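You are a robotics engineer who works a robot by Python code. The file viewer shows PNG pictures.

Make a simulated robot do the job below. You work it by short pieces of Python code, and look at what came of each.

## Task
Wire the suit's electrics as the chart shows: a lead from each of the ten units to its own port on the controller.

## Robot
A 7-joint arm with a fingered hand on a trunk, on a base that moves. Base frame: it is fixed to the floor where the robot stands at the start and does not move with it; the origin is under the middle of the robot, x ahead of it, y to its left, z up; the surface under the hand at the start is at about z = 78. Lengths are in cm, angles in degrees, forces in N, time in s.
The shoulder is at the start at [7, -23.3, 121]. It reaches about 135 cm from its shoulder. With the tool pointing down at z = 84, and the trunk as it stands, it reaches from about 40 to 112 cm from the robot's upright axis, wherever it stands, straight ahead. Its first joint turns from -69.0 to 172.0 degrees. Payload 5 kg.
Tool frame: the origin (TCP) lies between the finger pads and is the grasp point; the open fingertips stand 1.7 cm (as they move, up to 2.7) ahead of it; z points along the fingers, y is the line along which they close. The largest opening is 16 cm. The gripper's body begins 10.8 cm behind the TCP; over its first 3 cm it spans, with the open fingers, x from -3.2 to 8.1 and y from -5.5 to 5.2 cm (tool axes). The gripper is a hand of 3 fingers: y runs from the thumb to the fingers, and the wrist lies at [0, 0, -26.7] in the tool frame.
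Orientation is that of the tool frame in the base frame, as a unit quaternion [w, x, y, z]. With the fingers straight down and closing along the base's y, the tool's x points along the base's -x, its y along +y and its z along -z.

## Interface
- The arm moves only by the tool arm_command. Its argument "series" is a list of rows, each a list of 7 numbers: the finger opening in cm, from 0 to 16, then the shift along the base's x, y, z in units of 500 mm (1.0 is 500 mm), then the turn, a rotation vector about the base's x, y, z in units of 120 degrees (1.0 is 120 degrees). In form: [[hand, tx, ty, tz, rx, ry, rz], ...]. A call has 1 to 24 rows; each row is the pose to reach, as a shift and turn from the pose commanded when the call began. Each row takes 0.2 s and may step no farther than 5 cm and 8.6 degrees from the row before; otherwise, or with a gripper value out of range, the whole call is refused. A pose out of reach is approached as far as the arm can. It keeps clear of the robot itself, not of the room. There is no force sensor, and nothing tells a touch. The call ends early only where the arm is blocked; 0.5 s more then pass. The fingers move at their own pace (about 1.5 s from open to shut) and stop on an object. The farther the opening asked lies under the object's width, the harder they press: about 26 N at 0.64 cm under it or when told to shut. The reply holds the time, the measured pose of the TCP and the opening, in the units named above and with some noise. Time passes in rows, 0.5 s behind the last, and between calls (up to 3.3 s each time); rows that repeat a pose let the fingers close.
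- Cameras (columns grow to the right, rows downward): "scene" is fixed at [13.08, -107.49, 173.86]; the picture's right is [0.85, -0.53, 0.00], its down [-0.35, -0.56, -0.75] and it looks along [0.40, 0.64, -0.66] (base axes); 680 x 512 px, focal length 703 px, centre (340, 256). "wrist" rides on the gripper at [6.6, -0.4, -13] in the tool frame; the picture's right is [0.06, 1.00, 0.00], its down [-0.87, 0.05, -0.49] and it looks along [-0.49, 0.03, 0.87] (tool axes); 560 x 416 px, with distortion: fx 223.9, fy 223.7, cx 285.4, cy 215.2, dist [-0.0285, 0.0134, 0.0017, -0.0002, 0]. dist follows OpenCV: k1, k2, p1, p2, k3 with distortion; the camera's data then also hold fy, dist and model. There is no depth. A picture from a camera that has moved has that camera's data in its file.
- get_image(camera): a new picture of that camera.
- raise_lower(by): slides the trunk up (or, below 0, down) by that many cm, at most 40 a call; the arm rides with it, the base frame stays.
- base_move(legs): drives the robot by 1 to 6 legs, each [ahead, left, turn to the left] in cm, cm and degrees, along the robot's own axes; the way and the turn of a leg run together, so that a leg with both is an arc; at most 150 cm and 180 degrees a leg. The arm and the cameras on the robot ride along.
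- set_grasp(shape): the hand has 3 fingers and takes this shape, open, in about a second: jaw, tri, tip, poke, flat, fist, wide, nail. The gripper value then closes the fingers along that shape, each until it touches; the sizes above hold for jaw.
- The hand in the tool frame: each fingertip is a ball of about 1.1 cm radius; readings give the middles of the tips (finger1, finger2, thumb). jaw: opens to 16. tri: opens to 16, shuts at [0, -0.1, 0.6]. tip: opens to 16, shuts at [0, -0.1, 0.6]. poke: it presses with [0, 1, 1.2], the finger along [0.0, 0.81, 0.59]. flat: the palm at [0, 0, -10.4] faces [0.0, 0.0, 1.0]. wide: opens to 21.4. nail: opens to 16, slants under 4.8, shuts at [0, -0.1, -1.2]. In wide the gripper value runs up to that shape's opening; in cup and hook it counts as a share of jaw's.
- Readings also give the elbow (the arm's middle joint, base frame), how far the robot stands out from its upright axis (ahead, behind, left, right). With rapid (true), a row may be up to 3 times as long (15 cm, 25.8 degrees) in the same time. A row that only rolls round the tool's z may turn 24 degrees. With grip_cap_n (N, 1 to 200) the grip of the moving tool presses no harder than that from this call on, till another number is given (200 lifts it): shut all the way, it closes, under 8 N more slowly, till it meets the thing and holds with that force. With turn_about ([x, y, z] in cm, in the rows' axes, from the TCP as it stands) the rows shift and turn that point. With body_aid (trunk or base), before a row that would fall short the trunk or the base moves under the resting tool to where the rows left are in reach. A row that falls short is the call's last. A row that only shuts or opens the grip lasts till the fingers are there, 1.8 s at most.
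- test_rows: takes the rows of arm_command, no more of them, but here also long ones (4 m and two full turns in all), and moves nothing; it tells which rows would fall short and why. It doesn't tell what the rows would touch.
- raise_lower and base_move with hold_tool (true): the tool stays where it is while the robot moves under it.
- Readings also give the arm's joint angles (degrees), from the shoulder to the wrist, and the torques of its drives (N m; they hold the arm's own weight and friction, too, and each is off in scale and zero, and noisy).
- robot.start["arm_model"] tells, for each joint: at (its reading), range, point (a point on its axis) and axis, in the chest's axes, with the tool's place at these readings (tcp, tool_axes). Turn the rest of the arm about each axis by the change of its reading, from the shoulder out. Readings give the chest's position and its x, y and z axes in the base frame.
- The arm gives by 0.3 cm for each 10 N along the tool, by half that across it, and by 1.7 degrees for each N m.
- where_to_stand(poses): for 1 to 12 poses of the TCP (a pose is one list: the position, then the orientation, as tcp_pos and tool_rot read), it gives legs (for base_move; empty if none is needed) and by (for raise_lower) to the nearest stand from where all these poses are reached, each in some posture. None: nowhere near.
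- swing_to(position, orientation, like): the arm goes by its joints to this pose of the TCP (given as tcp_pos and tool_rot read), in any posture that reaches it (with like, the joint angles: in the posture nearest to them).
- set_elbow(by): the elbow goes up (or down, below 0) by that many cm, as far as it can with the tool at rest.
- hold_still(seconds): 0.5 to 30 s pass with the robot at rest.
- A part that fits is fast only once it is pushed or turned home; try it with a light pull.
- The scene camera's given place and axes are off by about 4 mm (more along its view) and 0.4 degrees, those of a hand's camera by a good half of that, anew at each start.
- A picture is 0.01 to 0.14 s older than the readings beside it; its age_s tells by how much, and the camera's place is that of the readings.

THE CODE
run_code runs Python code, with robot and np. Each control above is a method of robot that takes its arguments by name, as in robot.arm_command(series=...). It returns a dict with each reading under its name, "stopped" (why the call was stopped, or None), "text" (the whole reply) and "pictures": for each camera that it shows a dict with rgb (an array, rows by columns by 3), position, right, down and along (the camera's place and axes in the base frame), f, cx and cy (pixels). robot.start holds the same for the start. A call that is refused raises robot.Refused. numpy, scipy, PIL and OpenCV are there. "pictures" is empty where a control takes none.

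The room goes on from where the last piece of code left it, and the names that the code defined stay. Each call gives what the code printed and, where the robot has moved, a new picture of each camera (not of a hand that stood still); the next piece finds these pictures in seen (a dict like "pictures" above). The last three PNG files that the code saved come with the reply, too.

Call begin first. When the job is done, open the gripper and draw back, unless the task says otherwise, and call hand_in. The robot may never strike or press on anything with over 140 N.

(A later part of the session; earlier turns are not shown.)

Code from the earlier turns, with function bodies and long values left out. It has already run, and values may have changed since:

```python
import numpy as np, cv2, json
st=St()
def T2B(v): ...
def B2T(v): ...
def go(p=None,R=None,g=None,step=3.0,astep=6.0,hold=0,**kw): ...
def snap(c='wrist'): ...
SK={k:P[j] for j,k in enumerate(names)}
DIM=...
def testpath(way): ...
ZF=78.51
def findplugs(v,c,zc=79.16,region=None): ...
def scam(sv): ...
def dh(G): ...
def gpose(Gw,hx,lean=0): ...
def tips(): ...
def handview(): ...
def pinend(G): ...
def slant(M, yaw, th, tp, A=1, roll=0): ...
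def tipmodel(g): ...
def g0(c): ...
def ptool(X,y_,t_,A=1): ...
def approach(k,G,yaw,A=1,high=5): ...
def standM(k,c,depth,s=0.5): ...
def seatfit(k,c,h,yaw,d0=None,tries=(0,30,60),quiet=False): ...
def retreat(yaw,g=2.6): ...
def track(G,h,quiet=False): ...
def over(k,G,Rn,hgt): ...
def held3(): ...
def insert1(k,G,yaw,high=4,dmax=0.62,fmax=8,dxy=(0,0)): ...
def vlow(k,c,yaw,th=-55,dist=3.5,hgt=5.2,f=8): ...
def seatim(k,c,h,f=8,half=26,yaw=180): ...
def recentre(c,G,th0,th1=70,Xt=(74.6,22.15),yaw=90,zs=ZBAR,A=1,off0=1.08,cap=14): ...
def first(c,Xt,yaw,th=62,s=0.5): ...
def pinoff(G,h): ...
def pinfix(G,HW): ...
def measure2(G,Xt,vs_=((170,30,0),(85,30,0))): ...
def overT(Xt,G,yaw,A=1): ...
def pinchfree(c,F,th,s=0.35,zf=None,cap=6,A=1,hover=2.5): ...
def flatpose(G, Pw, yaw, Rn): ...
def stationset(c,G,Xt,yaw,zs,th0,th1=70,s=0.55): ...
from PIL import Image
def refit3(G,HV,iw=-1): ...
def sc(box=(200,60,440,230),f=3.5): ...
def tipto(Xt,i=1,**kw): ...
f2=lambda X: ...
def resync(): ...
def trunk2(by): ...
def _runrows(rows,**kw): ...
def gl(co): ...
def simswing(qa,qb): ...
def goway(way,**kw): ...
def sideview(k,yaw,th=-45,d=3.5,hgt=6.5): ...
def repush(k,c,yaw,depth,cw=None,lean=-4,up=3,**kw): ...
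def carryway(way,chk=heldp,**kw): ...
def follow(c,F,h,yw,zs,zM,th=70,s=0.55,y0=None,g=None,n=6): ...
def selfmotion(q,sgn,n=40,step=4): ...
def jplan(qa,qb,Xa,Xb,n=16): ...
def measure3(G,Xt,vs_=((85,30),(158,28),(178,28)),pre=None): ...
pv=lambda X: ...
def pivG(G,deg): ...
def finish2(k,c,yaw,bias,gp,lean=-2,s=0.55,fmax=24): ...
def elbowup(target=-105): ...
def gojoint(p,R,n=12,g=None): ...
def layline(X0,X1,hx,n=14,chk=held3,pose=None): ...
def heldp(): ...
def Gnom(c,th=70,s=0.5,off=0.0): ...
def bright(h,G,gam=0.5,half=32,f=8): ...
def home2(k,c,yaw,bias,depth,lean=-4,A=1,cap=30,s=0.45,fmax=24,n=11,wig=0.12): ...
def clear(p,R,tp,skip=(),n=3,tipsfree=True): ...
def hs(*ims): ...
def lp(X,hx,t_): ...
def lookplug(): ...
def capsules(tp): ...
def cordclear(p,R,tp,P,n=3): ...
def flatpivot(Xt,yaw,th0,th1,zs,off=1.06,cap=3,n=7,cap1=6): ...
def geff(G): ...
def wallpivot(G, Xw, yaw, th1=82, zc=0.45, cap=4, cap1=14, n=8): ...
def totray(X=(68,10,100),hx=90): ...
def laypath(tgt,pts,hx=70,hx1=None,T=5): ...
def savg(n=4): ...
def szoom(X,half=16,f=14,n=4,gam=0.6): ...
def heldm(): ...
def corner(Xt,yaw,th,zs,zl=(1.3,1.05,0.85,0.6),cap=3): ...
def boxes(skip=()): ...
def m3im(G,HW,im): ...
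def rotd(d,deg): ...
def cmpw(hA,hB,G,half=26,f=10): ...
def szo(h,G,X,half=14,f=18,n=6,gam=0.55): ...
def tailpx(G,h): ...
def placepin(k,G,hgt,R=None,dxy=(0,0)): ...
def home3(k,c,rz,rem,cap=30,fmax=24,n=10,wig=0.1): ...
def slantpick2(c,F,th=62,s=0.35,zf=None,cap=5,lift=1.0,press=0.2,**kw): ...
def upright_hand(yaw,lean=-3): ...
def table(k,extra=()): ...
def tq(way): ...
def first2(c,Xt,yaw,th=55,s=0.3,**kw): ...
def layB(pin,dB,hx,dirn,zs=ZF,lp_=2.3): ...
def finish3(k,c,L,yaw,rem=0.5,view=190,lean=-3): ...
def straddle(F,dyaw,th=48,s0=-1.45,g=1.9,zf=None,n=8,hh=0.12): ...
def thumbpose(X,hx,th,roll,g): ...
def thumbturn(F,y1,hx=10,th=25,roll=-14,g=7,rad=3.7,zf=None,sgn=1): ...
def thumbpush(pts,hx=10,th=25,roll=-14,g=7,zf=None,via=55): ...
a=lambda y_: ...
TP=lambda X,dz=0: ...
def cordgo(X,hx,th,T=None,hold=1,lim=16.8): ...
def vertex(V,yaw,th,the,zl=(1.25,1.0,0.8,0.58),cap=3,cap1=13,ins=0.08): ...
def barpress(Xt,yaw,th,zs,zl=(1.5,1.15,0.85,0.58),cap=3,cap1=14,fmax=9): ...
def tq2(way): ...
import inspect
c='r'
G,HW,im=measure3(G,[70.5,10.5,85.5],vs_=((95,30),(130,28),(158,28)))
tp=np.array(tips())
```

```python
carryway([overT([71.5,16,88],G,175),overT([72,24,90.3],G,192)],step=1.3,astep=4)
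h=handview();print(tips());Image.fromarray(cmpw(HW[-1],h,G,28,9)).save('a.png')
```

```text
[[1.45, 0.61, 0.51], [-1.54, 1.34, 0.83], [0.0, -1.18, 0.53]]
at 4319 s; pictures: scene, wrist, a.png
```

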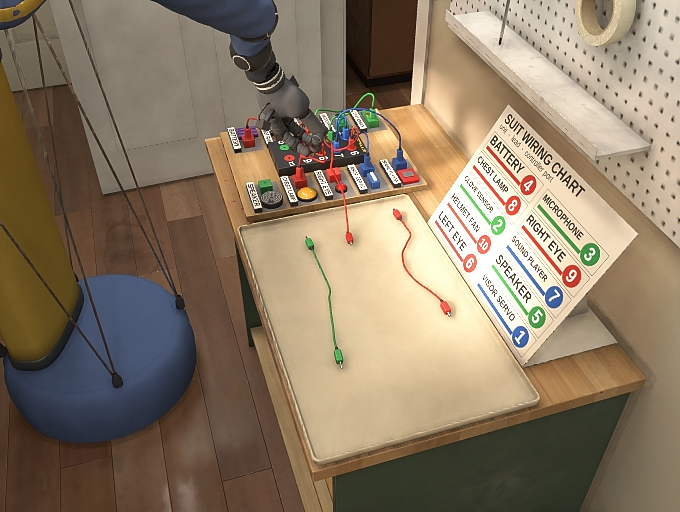

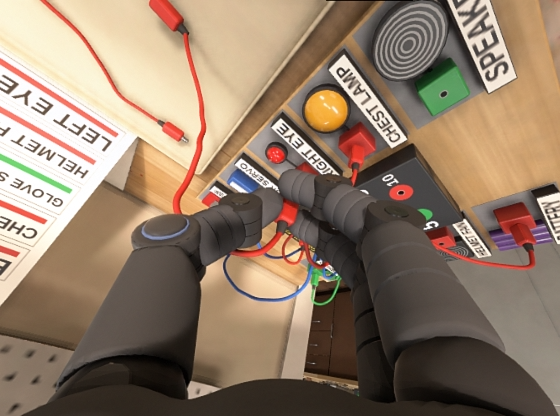

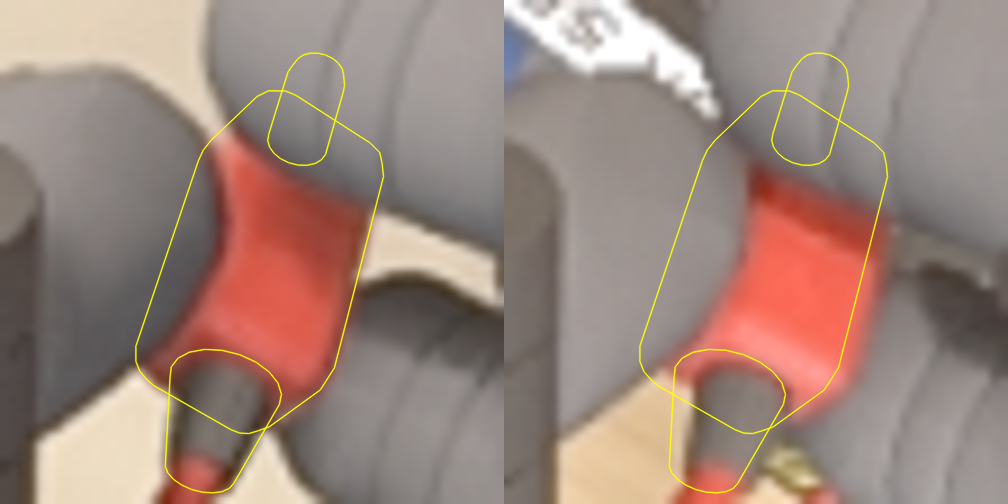

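```python
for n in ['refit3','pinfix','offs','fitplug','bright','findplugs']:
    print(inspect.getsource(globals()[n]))
print([(np.round(a,1),round(b)) for a,b in findplugs(h['v'],'r',ZF+0.6,(75,6,8))])
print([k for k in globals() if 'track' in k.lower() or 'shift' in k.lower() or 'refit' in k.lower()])
```

```text
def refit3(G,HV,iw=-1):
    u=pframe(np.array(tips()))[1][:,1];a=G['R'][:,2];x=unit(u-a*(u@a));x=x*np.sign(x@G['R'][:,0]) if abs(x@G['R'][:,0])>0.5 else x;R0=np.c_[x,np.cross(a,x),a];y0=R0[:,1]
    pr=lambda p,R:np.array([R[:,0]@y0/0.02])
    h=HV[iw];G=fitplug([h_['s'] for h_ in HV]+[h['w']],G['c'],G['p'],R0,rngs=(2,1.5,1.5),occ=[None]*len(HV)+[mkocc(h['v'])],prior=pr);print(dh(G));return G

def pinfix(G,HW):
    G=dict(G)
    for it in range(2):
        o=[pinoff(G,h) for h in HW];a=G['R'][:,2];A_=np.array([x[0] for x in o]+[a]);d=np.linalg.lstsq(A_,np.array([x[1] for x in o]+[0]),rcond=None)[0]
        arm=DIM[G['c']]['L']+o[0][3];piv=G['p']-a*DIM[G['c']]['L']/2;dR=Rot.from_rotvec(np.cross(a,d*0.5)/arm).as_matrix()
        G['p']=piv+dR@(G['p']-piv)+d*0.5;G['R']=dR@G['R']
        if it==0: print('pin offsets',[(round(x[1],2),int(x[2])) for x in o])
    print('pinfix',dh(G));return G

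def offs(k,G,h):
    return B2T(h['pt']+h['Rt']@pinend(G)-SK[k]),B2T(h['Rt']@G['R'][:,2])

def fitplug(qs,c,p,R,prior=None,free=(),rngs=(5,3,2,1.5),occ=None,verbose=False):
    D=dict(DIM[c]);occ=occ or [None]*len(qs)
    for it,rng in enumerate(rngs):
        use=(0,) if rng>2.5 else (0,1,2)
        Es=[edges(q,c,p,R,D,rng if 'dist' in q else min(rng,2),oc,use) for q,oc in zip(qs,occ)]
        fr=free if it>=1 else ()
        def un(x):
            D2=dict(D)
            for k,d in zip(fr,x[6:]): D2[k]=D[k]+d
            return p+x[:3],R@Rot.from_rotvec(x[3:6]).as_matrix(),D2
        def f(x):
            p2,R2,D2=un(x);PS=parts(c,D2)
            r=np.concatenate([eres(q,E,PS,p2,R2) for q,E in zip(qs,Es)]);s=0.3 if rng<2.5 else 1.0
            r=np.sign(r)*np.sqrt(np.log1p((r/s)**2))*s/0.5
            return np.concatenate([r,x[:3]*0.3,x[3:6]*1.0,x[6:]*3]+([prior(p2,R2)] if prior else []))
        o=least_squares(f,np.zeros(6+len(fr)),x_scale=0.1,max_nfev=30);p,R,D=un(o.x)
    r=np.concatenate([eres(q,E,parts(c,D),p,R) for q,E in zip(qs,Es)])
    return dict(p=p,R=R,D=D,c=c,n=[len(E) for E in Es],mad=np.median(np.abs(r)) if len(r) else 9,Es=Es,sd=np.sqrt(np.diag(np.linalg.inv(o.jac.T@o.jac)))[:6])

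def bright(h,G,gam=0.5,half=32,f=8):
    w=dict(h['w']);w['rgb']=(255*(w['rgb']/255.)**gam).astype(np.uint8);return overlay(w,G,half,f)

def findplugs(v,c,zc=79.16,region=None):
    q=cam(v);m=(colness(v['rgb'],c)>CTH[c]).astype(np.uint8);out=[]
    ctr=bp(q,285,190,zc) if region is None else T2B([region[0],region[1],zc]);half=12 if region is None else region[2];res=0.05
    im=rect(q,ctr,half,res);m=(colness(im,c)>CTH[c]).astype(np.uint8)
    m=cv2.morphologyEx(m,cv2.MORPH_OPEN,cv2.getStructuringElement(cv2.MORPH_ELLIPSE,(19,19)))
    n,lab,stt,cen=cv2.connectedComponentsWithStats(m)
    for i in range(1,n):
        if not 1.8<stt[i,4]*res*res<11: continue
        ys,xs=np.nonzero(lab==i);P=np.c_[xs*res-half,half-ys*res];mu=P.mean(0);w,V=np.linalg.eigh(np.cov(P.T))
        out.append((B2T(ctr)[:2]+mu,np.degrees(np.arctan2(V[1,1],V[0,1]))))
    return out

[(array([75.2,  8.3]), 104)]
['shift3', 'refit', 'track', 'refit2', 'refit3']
at 4319 s; pictures: none, as the robot has not moved
```

```python
carryway([overT([72.3,29,90.0],G,188),overT([72.6,34,87.3],G,187),overT([72.9,36.3,84.6],G,187)],step=1.1,astep=4)
h=handview();print(tips());Image.fromarray(np.vstack([cmpw(HW[-1],h,G,28,9),szo(h,G,SK['9']+[0,0,3.5])])).save('a.png')
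```

```text
[[1.45, 0.61, 0.51], [-1.54, 1.34, 0.83], [0.0, -1.18, 0.53]]
at 4324 s; pictures: scene, wrist, a.png
```

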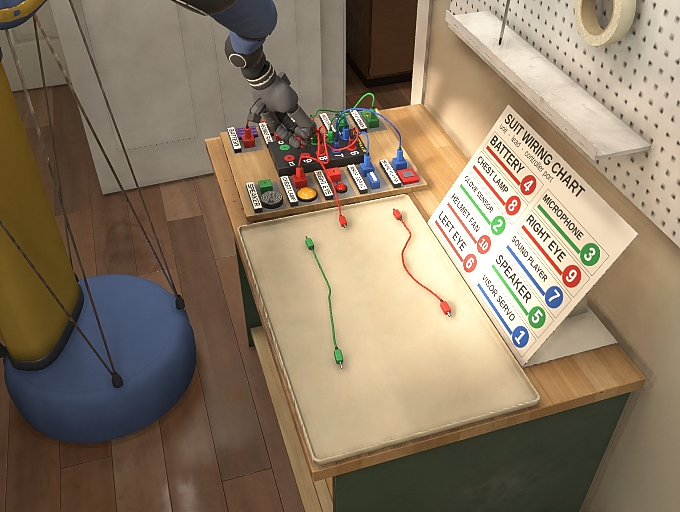

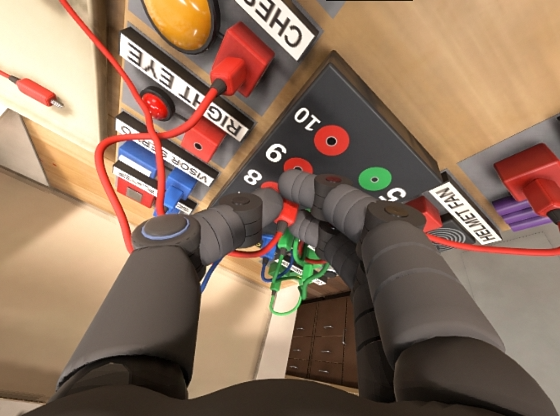

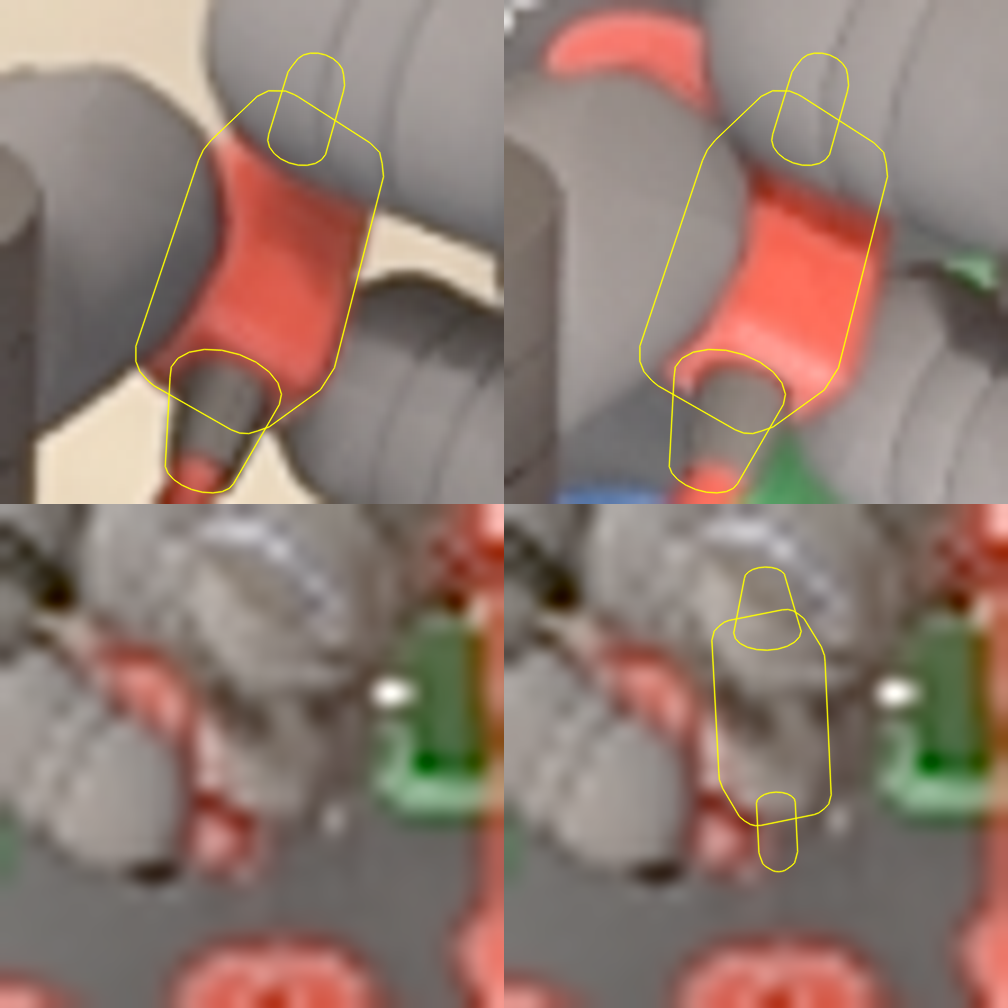

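```python
print(dh(G));Gt=track(G,h);Gt=track(Gt,h)
Gr=track(G,HW[-1])
print(B2T(h['Rt']@(pinend(Gt)-pinend(Gr))).round(2),B2T(h['Rt']@(Gt['p']-Gr['p'])).round(2),geff(Gt))
Image.fromarray(np.vstack([np.hstack([bright(HW[-1],Gr,0.6,28,9),bright(h,Gt,0.6,28,9)]),szo(h,Gt,SK['9']+[0,0,3.5],n=10)])).save('a.png')
```

```text
c [-0.59  0.13  1.06] ax [0.38 0.19 0.9 ] phi 23 x [ 0.53 -0.85 -0.04] tip [0.18 0.53 2.89] n [59, 34, 27, 27] mad 0.12
track c [-0.66  0.27  1.02] ax [0.38 0.19 0.9 ] phi 23 x [ 0.82 -0.52 -0.24] tip [0.11 0.66 2.85] n [17] mad 0.08
track c [-0.66  0.26  1.02] ax [0.38 0.19 0.91] phi 23 x [ 0.81 -0.55 -0.22] tip [0.1  0.66 2.86] n [17] mad 0.09
track c [-0.6   0.14  1.06] ax [0.38 0.2  0.9 ] phi 23 x [ 0.53 -0.84 -0.04] tip [0.17 0.54 2.89] n [26] mad 0.07
[-0.02  0.13  0.04] [-0.03  0.13  0.04] th_eff 65 yaw 3 s 0.38 off 0.03
at 4324 s; pictures: a.png
```

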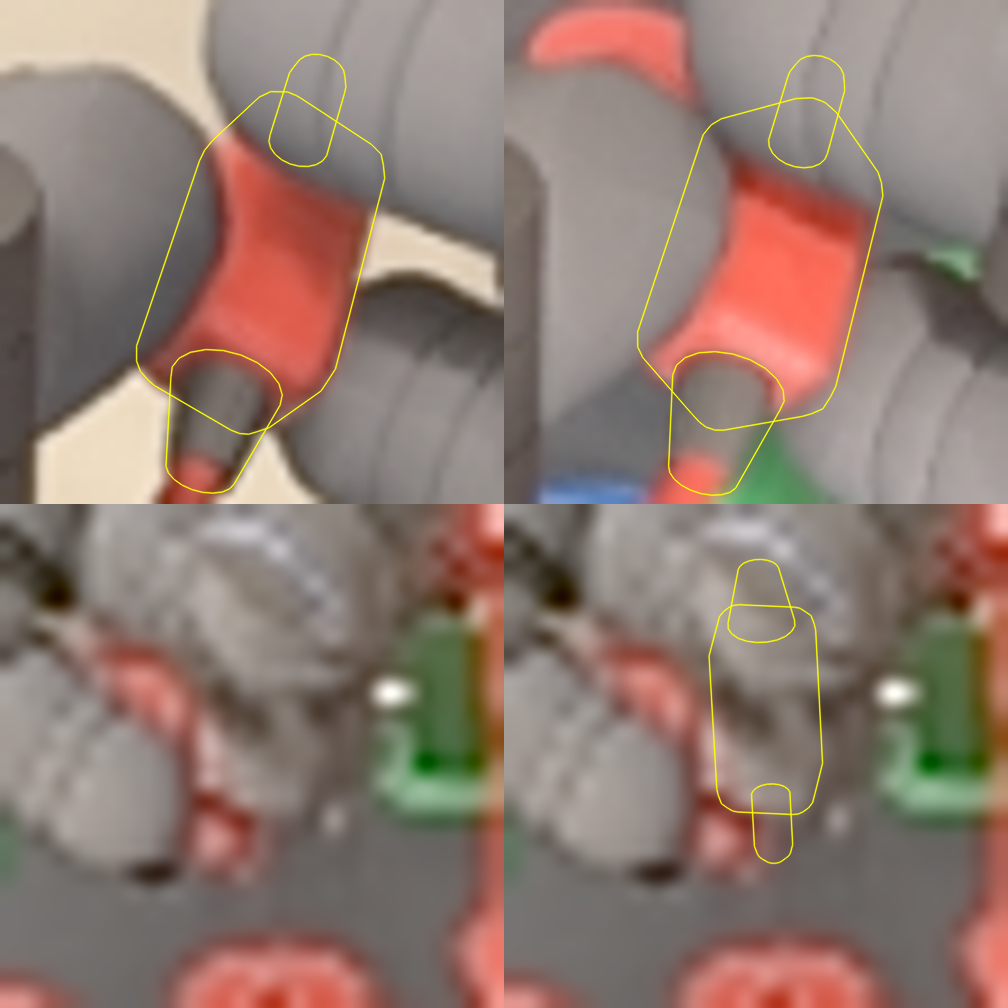

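```python
G0=G;G=dict(G0);G['p']=G0['p']+(Gt['p']-Gr['p']);G=pivG(G,2)
h=approach('9',G,187,high=1.8)
Image.fromarray(np.vstack([cmpw(HW[-1],h,G,28,9),szo(h,G,SK['9']+[0,0,1.5],n=10)])).save('a.png')
```

```text
off [ 0.01 -0.18  0.78] ax [-0.  0. -1.] [[1.45, 0.61, 0.51], [-1.54, 1.34, 0.83], [0.0, -1.18, 0.53]]
off [0.04 0.05 0.37] ax [-0.  0. -1.] [[1.45, 0.61, 0.51], [-1.54, 1.34, 0.83], [0.0, -1.18, 0.53]]
at 4328 s; pictures: scene, wrist, a.png
```

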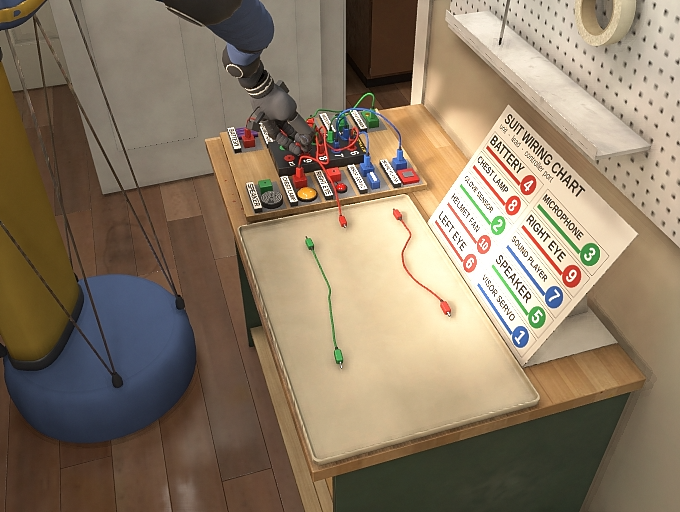

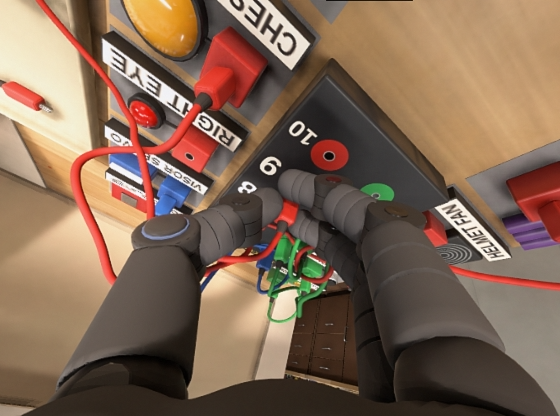

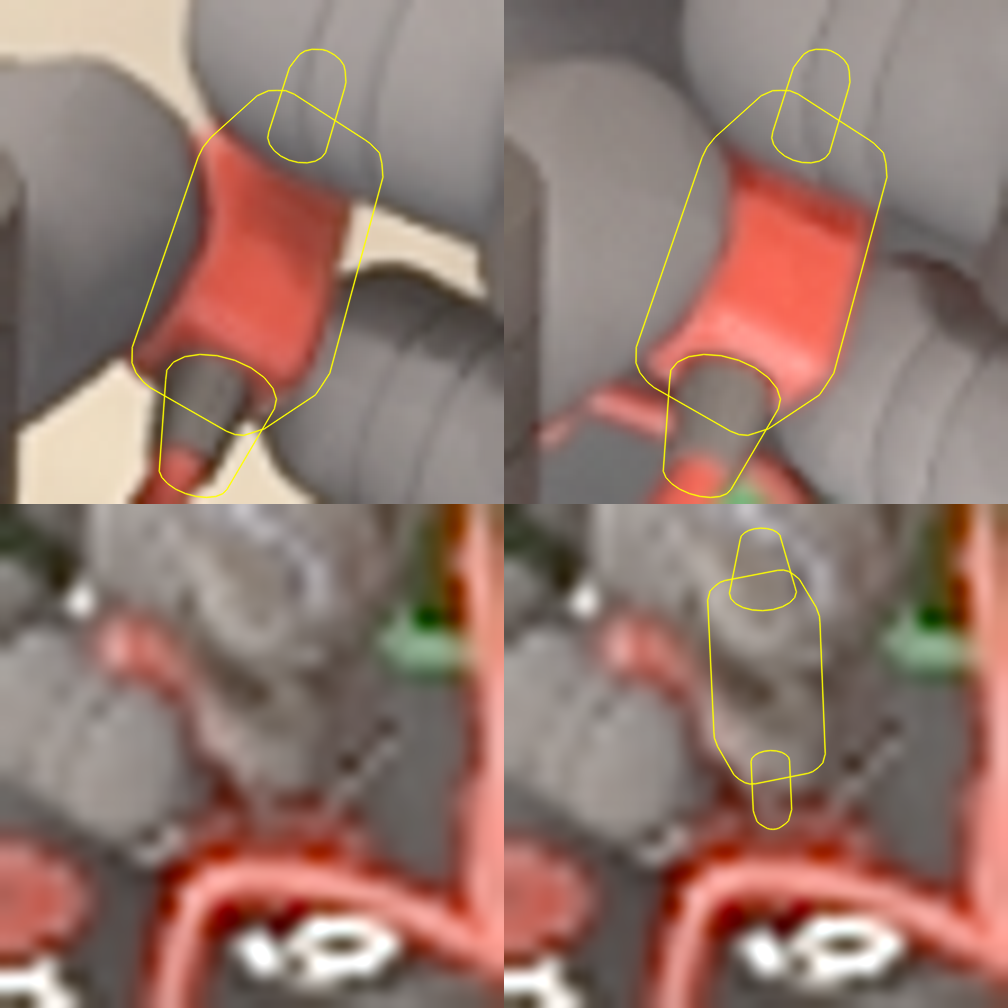

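```python
L,z0=push2('9',G,0.6,fmax=8,step=0.2)
Image.fromarray(np.vstack([cmpw(h,L[-1],G,28,9),szo(L[-1],G,SK['9']+[0,0,1.5],n=6)])).save('a.png')
```

```text
cmd 0.15 depth 0.05 xy [ 0.07 -0.03] F [1.9 0.9 0.8] pd 2.91
cmd 0.35 depth 0.09 xy [0.06 0.  ] F [ 1.6 -0.4  2.5] pd 2.91
cmd 0.55 depth 0.33 xy [0.08 0.09] F [1.7 1.7 1.2] pd 2.91
cmd 0.75 depth 0.49 xy [0.16 0.09] F [3.9 2.9 1.2] pd 2.91
cmd 0.95 depth 0.62 xy [0.13 0.09] F [1.5 1.6 8.6] pd 2.91
at 4334 s; pictures: scene, wrist, a.png
```

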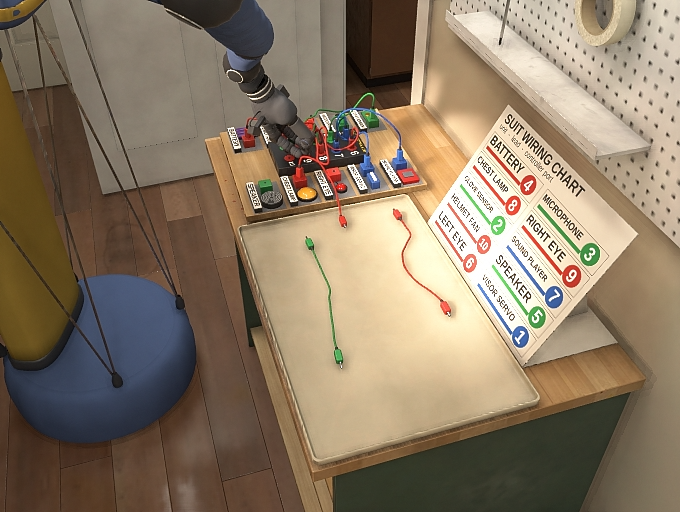

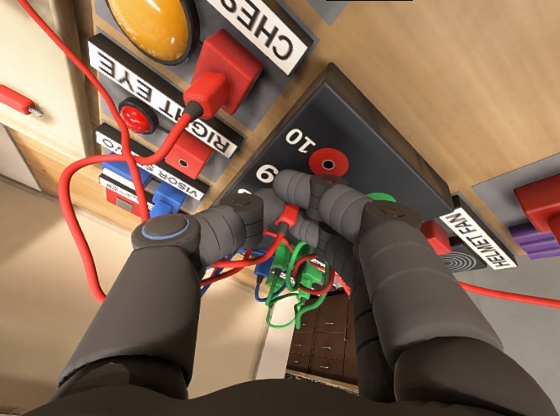

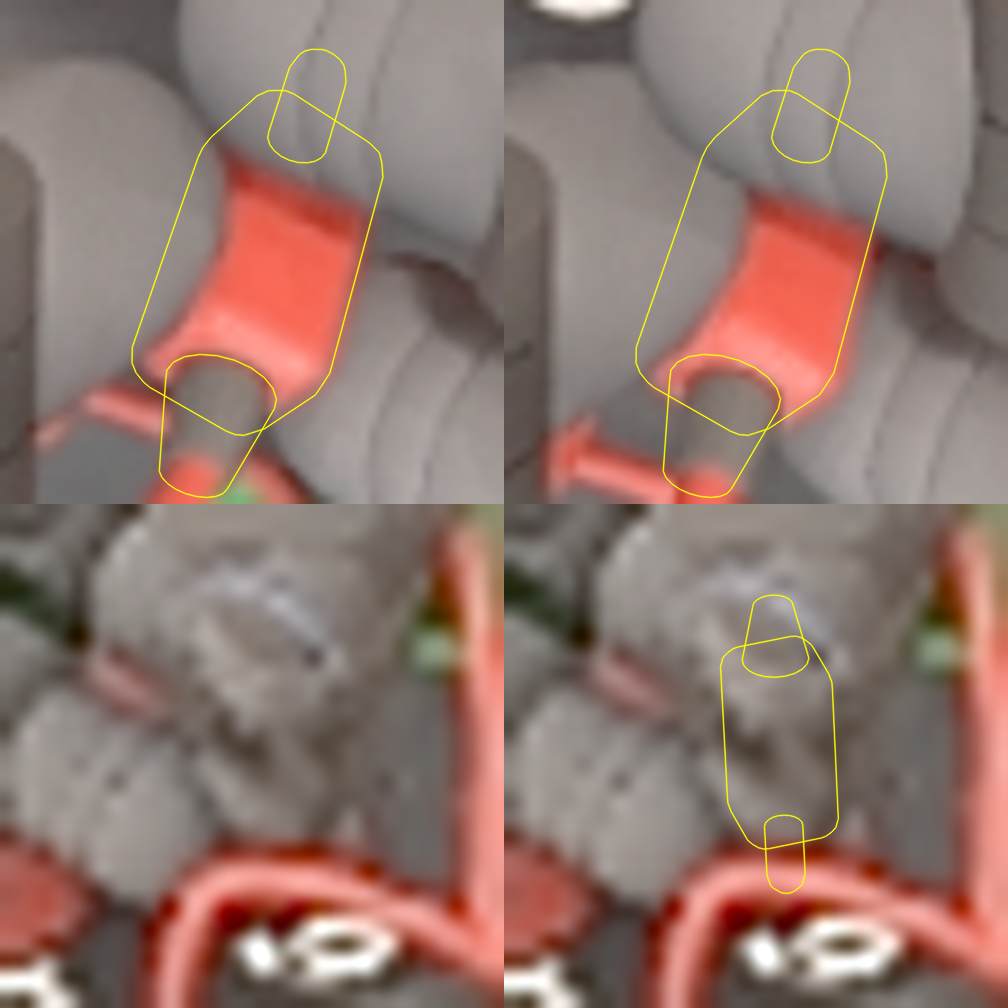

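```python
finish3('9',c,L,187,rem=0.55,view=190)
```

```text
lean -27 -> -3
[ 0.7  1.4 -4.9] [[1.45, 0.66, 0.45], [-1.47, 1.27, 0.76], [-0.03, -1.07, 0.45]]
[[1.49, 0.26, 0.45], [-1.47, 1.27, 0.76], [0.06, -1.0, 0.37]] 2.77 grip F [ 2.  1. -7.]
0.3/0.12/-1N(1,2)pd2.67 0.6/0.25/0N(2,3)pd2.56 0.9/0.35/6N(1,2)pd2.56 1.2/0.52/11N(1,-1)pd2.56 1.5/0.57/11N(0,-1)pd2.70 1.8/0.75/22N(-2,-2)pd2.57 2.1/0.79/27N(-6,-2)pd2.69
gap 0.11 roll 4 n [42] mad 0.07 sc 33
at 4362 s; pictures: scene, wrist, b.png, a.png
```

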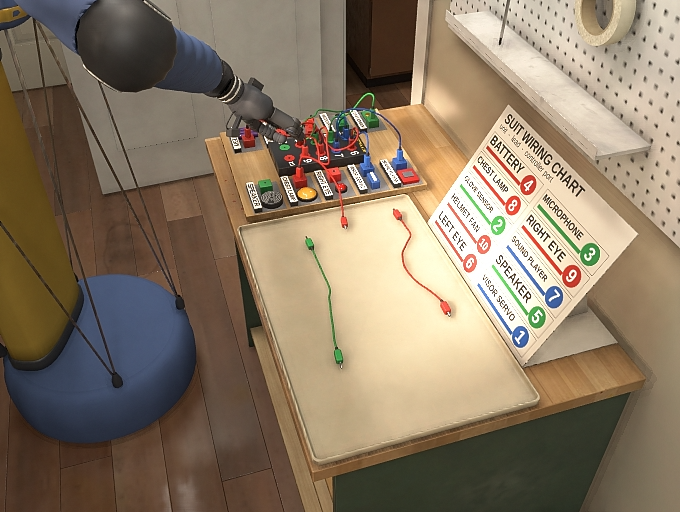

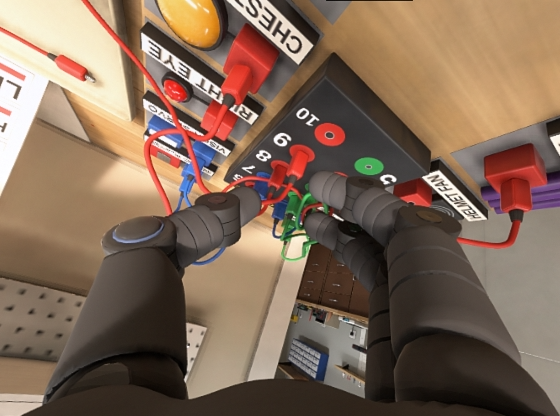

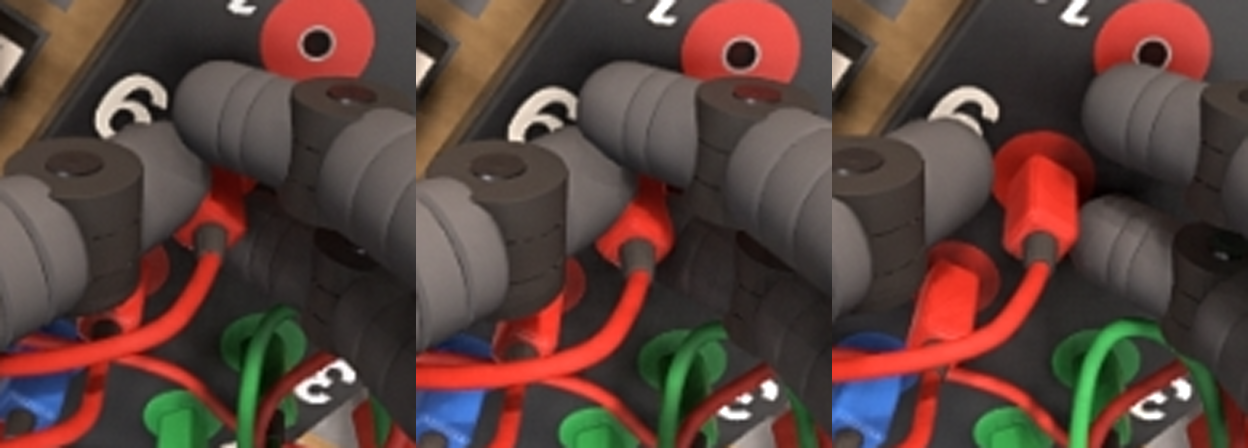

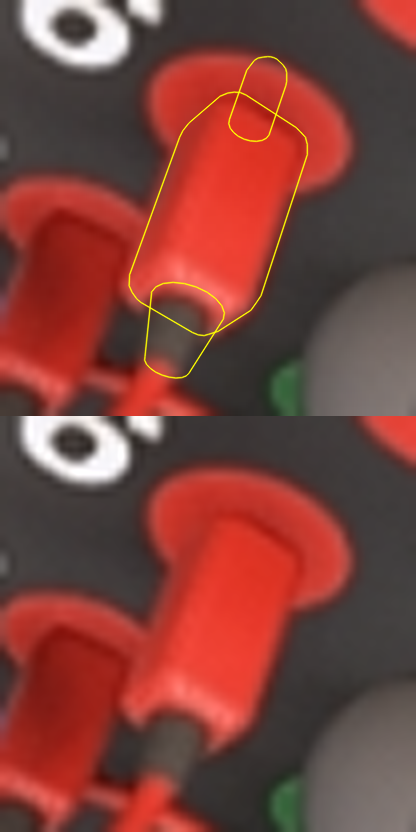

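```python
h=handview();seatfit('9','r',h,187);seatfit('8','r',h,187)
h2=sideview('9',172,th=-48,d=3.5,hgt=8);im=seatim('9','r',h2);seatfit('8','r',h2,187);Image.fromarray(im).save('a.png')
```

```text
gap 0.12 roll -4 n [41] mad 0.07 sc 33
gap 0.06 roll -1 n [38] mad 0.14 sc 26
gap 0.10 roll 7 n [49] mad 0.11 sc 38
gap 0.04 roll 5 n [30] mad 0.16 sc 20
at 4364 s; pictures: scene, wrist, a.png
```

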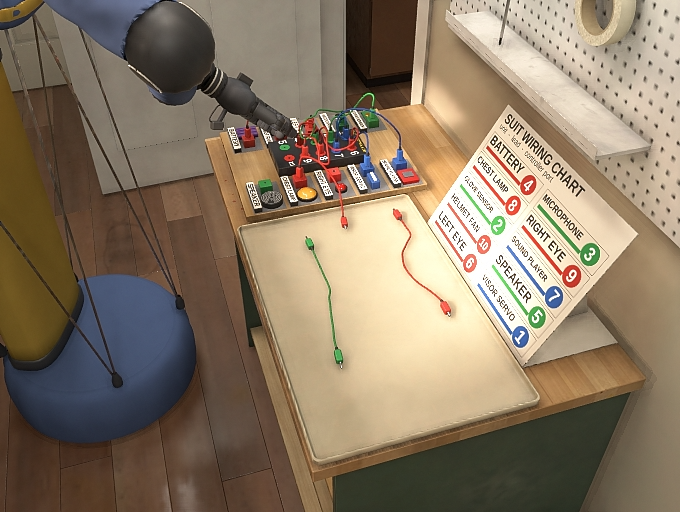

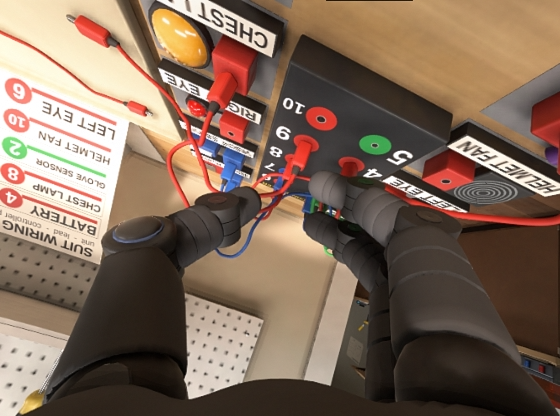

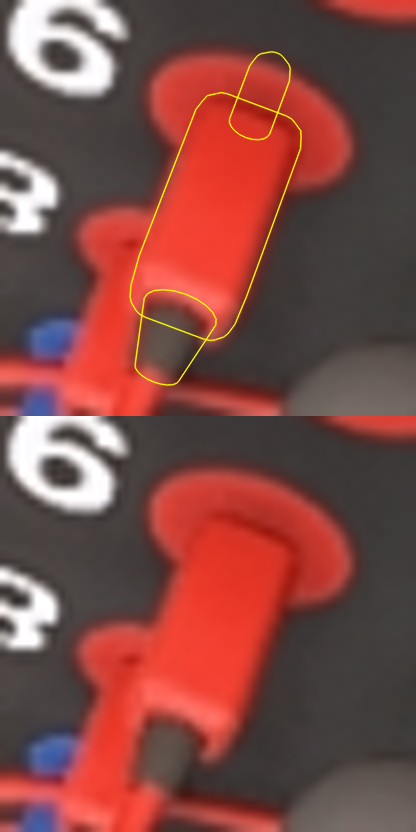

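```python
print(g0('r'),DIM['r'])
k='9';yaw=190;depth=DIM['r']['lp']-0.1
n_=T2B([np.cos(np.radians(yaw)),np.sin(np.radians(yaw)),0]);p,R=slant(standM(k,c,depth,0.45),yaw,-6,tipmodel(1.4))
print(clear(p,R,tipmodel(1.7),skip=('9',)))
goway([(p+n_*3.5+[0,0,5],R),(p+n_*3+[0,0,2.5],R)],g=1.8);go(p+n_*1+[0,0,1.0],step=1,hold=1);h=handview();bias=h['pt']-st.p;bias[2]=0;go(p-bias,step=0.6,hold=1)
h,im=home2(k,c,yaw,bias,depth,lean=-6,fmax=26);retreat(yaw,g=g0(c)+1.2);Image.fromarray(im).save('b.png')
go(st.p+[0,0,2]);h=sideview(k,180,th=-45,d=3,hgt=7.5);Image.fromarray(seatim(k,c,h)).save('a.png');seatfit('8','r',h,187);seatfit('4','r',h,187)
```

```text
0.9245852995252819 {'w': 1.275, 'h': 1.275, 'L': 2.555, 'rr': 0.28, 'lp': 1.0, 'rp': 0.25, 'lr': 0.8, 'r0': 0.43, 'r1': 0.26}
[(0.14, 'f2j', 'plug_4'), (0.14, 'f2tip', 'plug_4'), (0.24, 'f2j', 'rel_4')]
[[1.46, -0.03, 0.4], [-1.5, 1.4, 0.66], [0.01, -1.3, 0.28]] 3.12 grip F [ 3. -1. -4.]
0.3/0.03/0N(2,-0) 0.6/0.00/7N(3,-2) 0.9/0.13/13N(0,-4) 1.2/0.28/15N(1,-5) 1.5/0.41/20N(-1,-3) 1.8/0.45/27N(-1,-5) pd 2.84
gap 0.13 roll 7 n [49] mad 0.07 sc 39
gap 0.07 roll 4 n [40] mad 0.11 sc 25
gap 0.00 roll 0 n [0] mad 9.00 sc 0
at 4395 s; pictures: scene, wrist, b.png, a.png
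```

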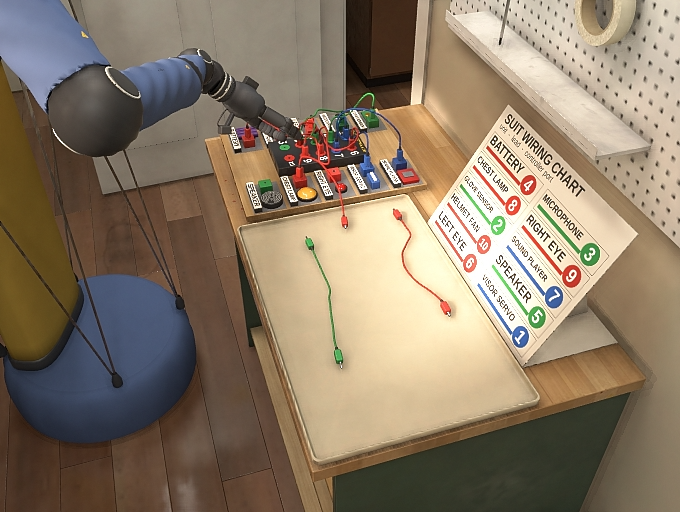

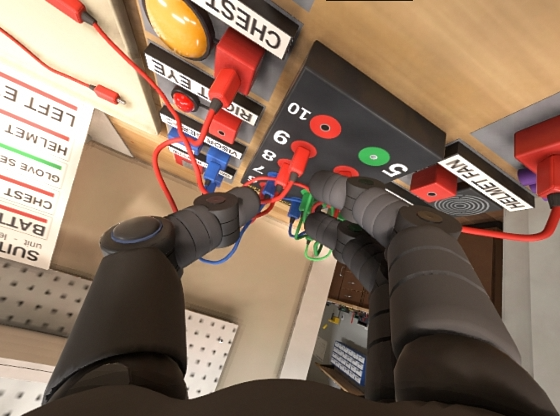

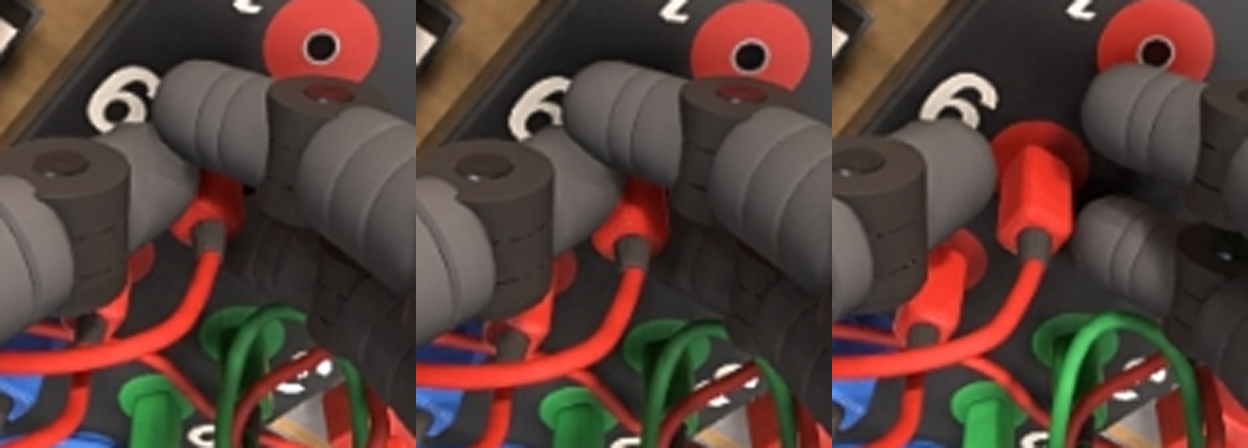

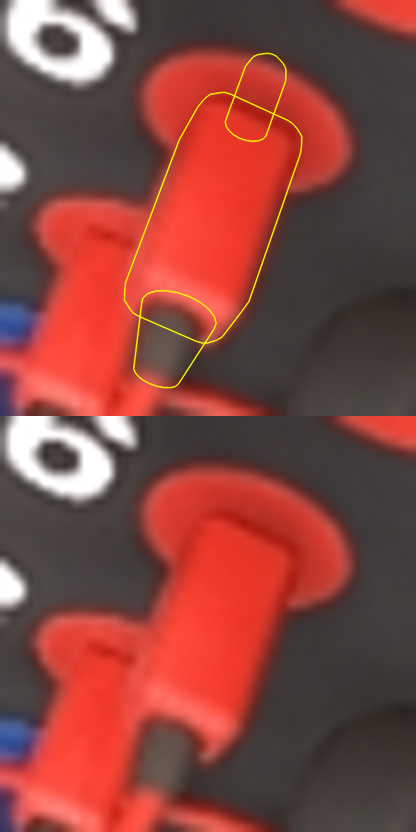

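```python
def lowview(k,yaw,th=-66,d=2.0,hgt=5.5):
    p,R=slant(SK[k]+T2B([d*np.cos(np.radians(yaw)),d*np.sin(np.radians(yaw)),hgt]),yaw,th,tipmodel(1))
    print(clear(p,R,tipmodel(3)),B2T(p+R@np.array([6.6,-0.4,-13])).round(1));return p,R
for yw in (180,200,215):
    p,R=lowview('9',yw,d=4.5,hgt=5.5);print(testpath([(p,R)]))
p,R=lowview('9',200,d=4.5,hgt=5.5)
goway([(p+[0,0,1.5],R),(p,R)],hold=1);h=handview()
Image.fromarray(np.hstack([seatim(k_,'r',h) for k_ in ('9','8','4')])).save('a.png')
```

```text
[(1.52, 'f1j', 'ctrl'), (1.55, 'f1tip', 'ctrl'), (1.67, 'f1mid', 'ctrl')] [53.5 32.4 87.5]
True
[(1.55, 'f1tip', 'ctrl'), (1.67, 'f1j', 'ctrl'), (1.82, 'f1mid', 'ctrl')] [56.  26.  87.5]
True
[(1.55, 'f1tip', 'ctrl'), (1.57, 'f1j', 'ctrl'), (1.72, 'f1mid', 'ctrl')] [59.3 22.  87.5]
True
[(1.55, 'f1tip', 'ctrl'), (1.67, 'f1j', 'ctrl'), (1.82, 'f1mid', 'ctrl')] [56.  26.  87.5]
gap -0.29 roll -34 n [70] mad 0.14 sc 41
gap -0.27 roll 43 n [67] mad 0.12 sc 47
gap 0.00 roll 0 n [0] mad 9.00 sc 0
at 4397 s; pictures: scene, wrist, a.png
```

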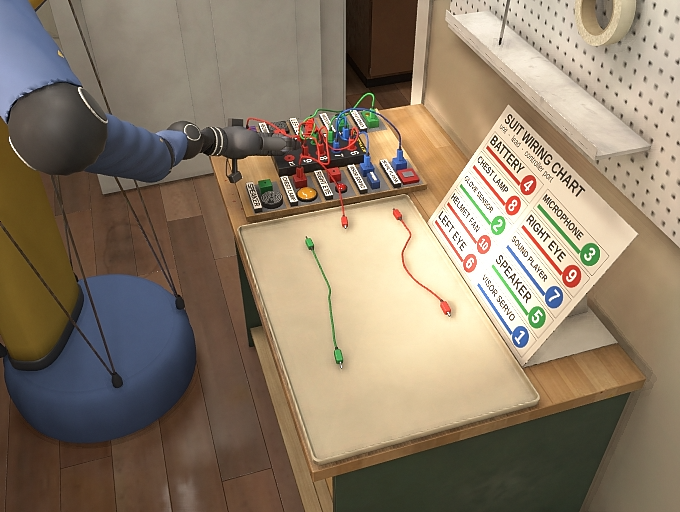

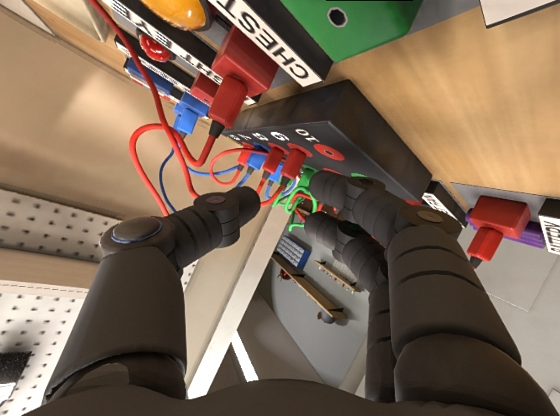

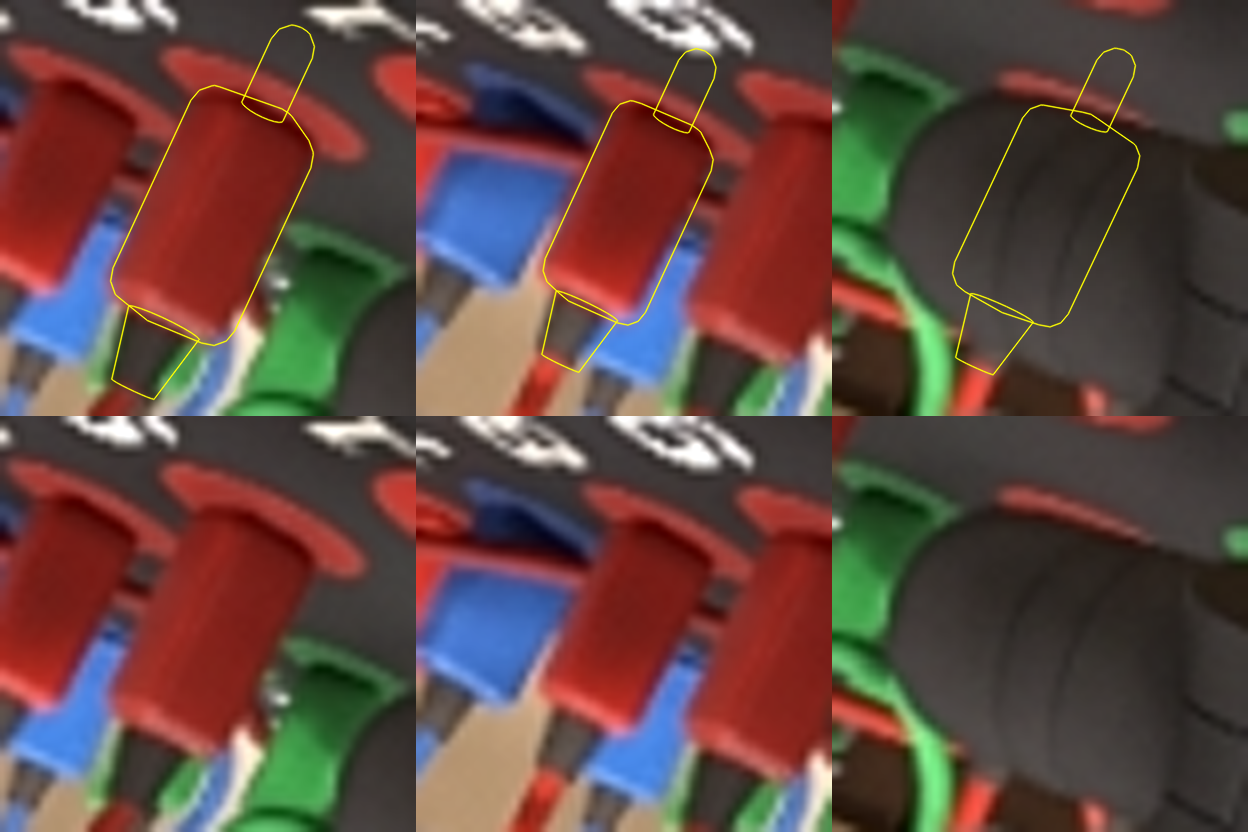

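```python
goway([(st.p+[0,0,5],st.R),ptool([67,26,96],195,-20),gpose(T2B([76,16,95]),200)],g=2.2,hold=1);h=handview()
print([(np.round(a,1),round(b)) for a,b in findplugs(h['v'],'r',ZF+0.6,(75,14,8))])
Image.fromarray(cv2.resize(h['q']['rgb'],None,fx=2,fy=2,interpolation=cv2.INTER_CUBIC)).save('a.png')
sv=scam(snap('scene'));Image.fromarray(cv2.resize(sv['rgb'][100:260,250:430],None,fx=6,fy=6,interpolation=cv2.INTER_CUBIC)).save('b.png')
```

```text
[(array([75.8, 13.7]), 78)]
at 4403 s; pictures: scene, wrist, a.png, b.png
```

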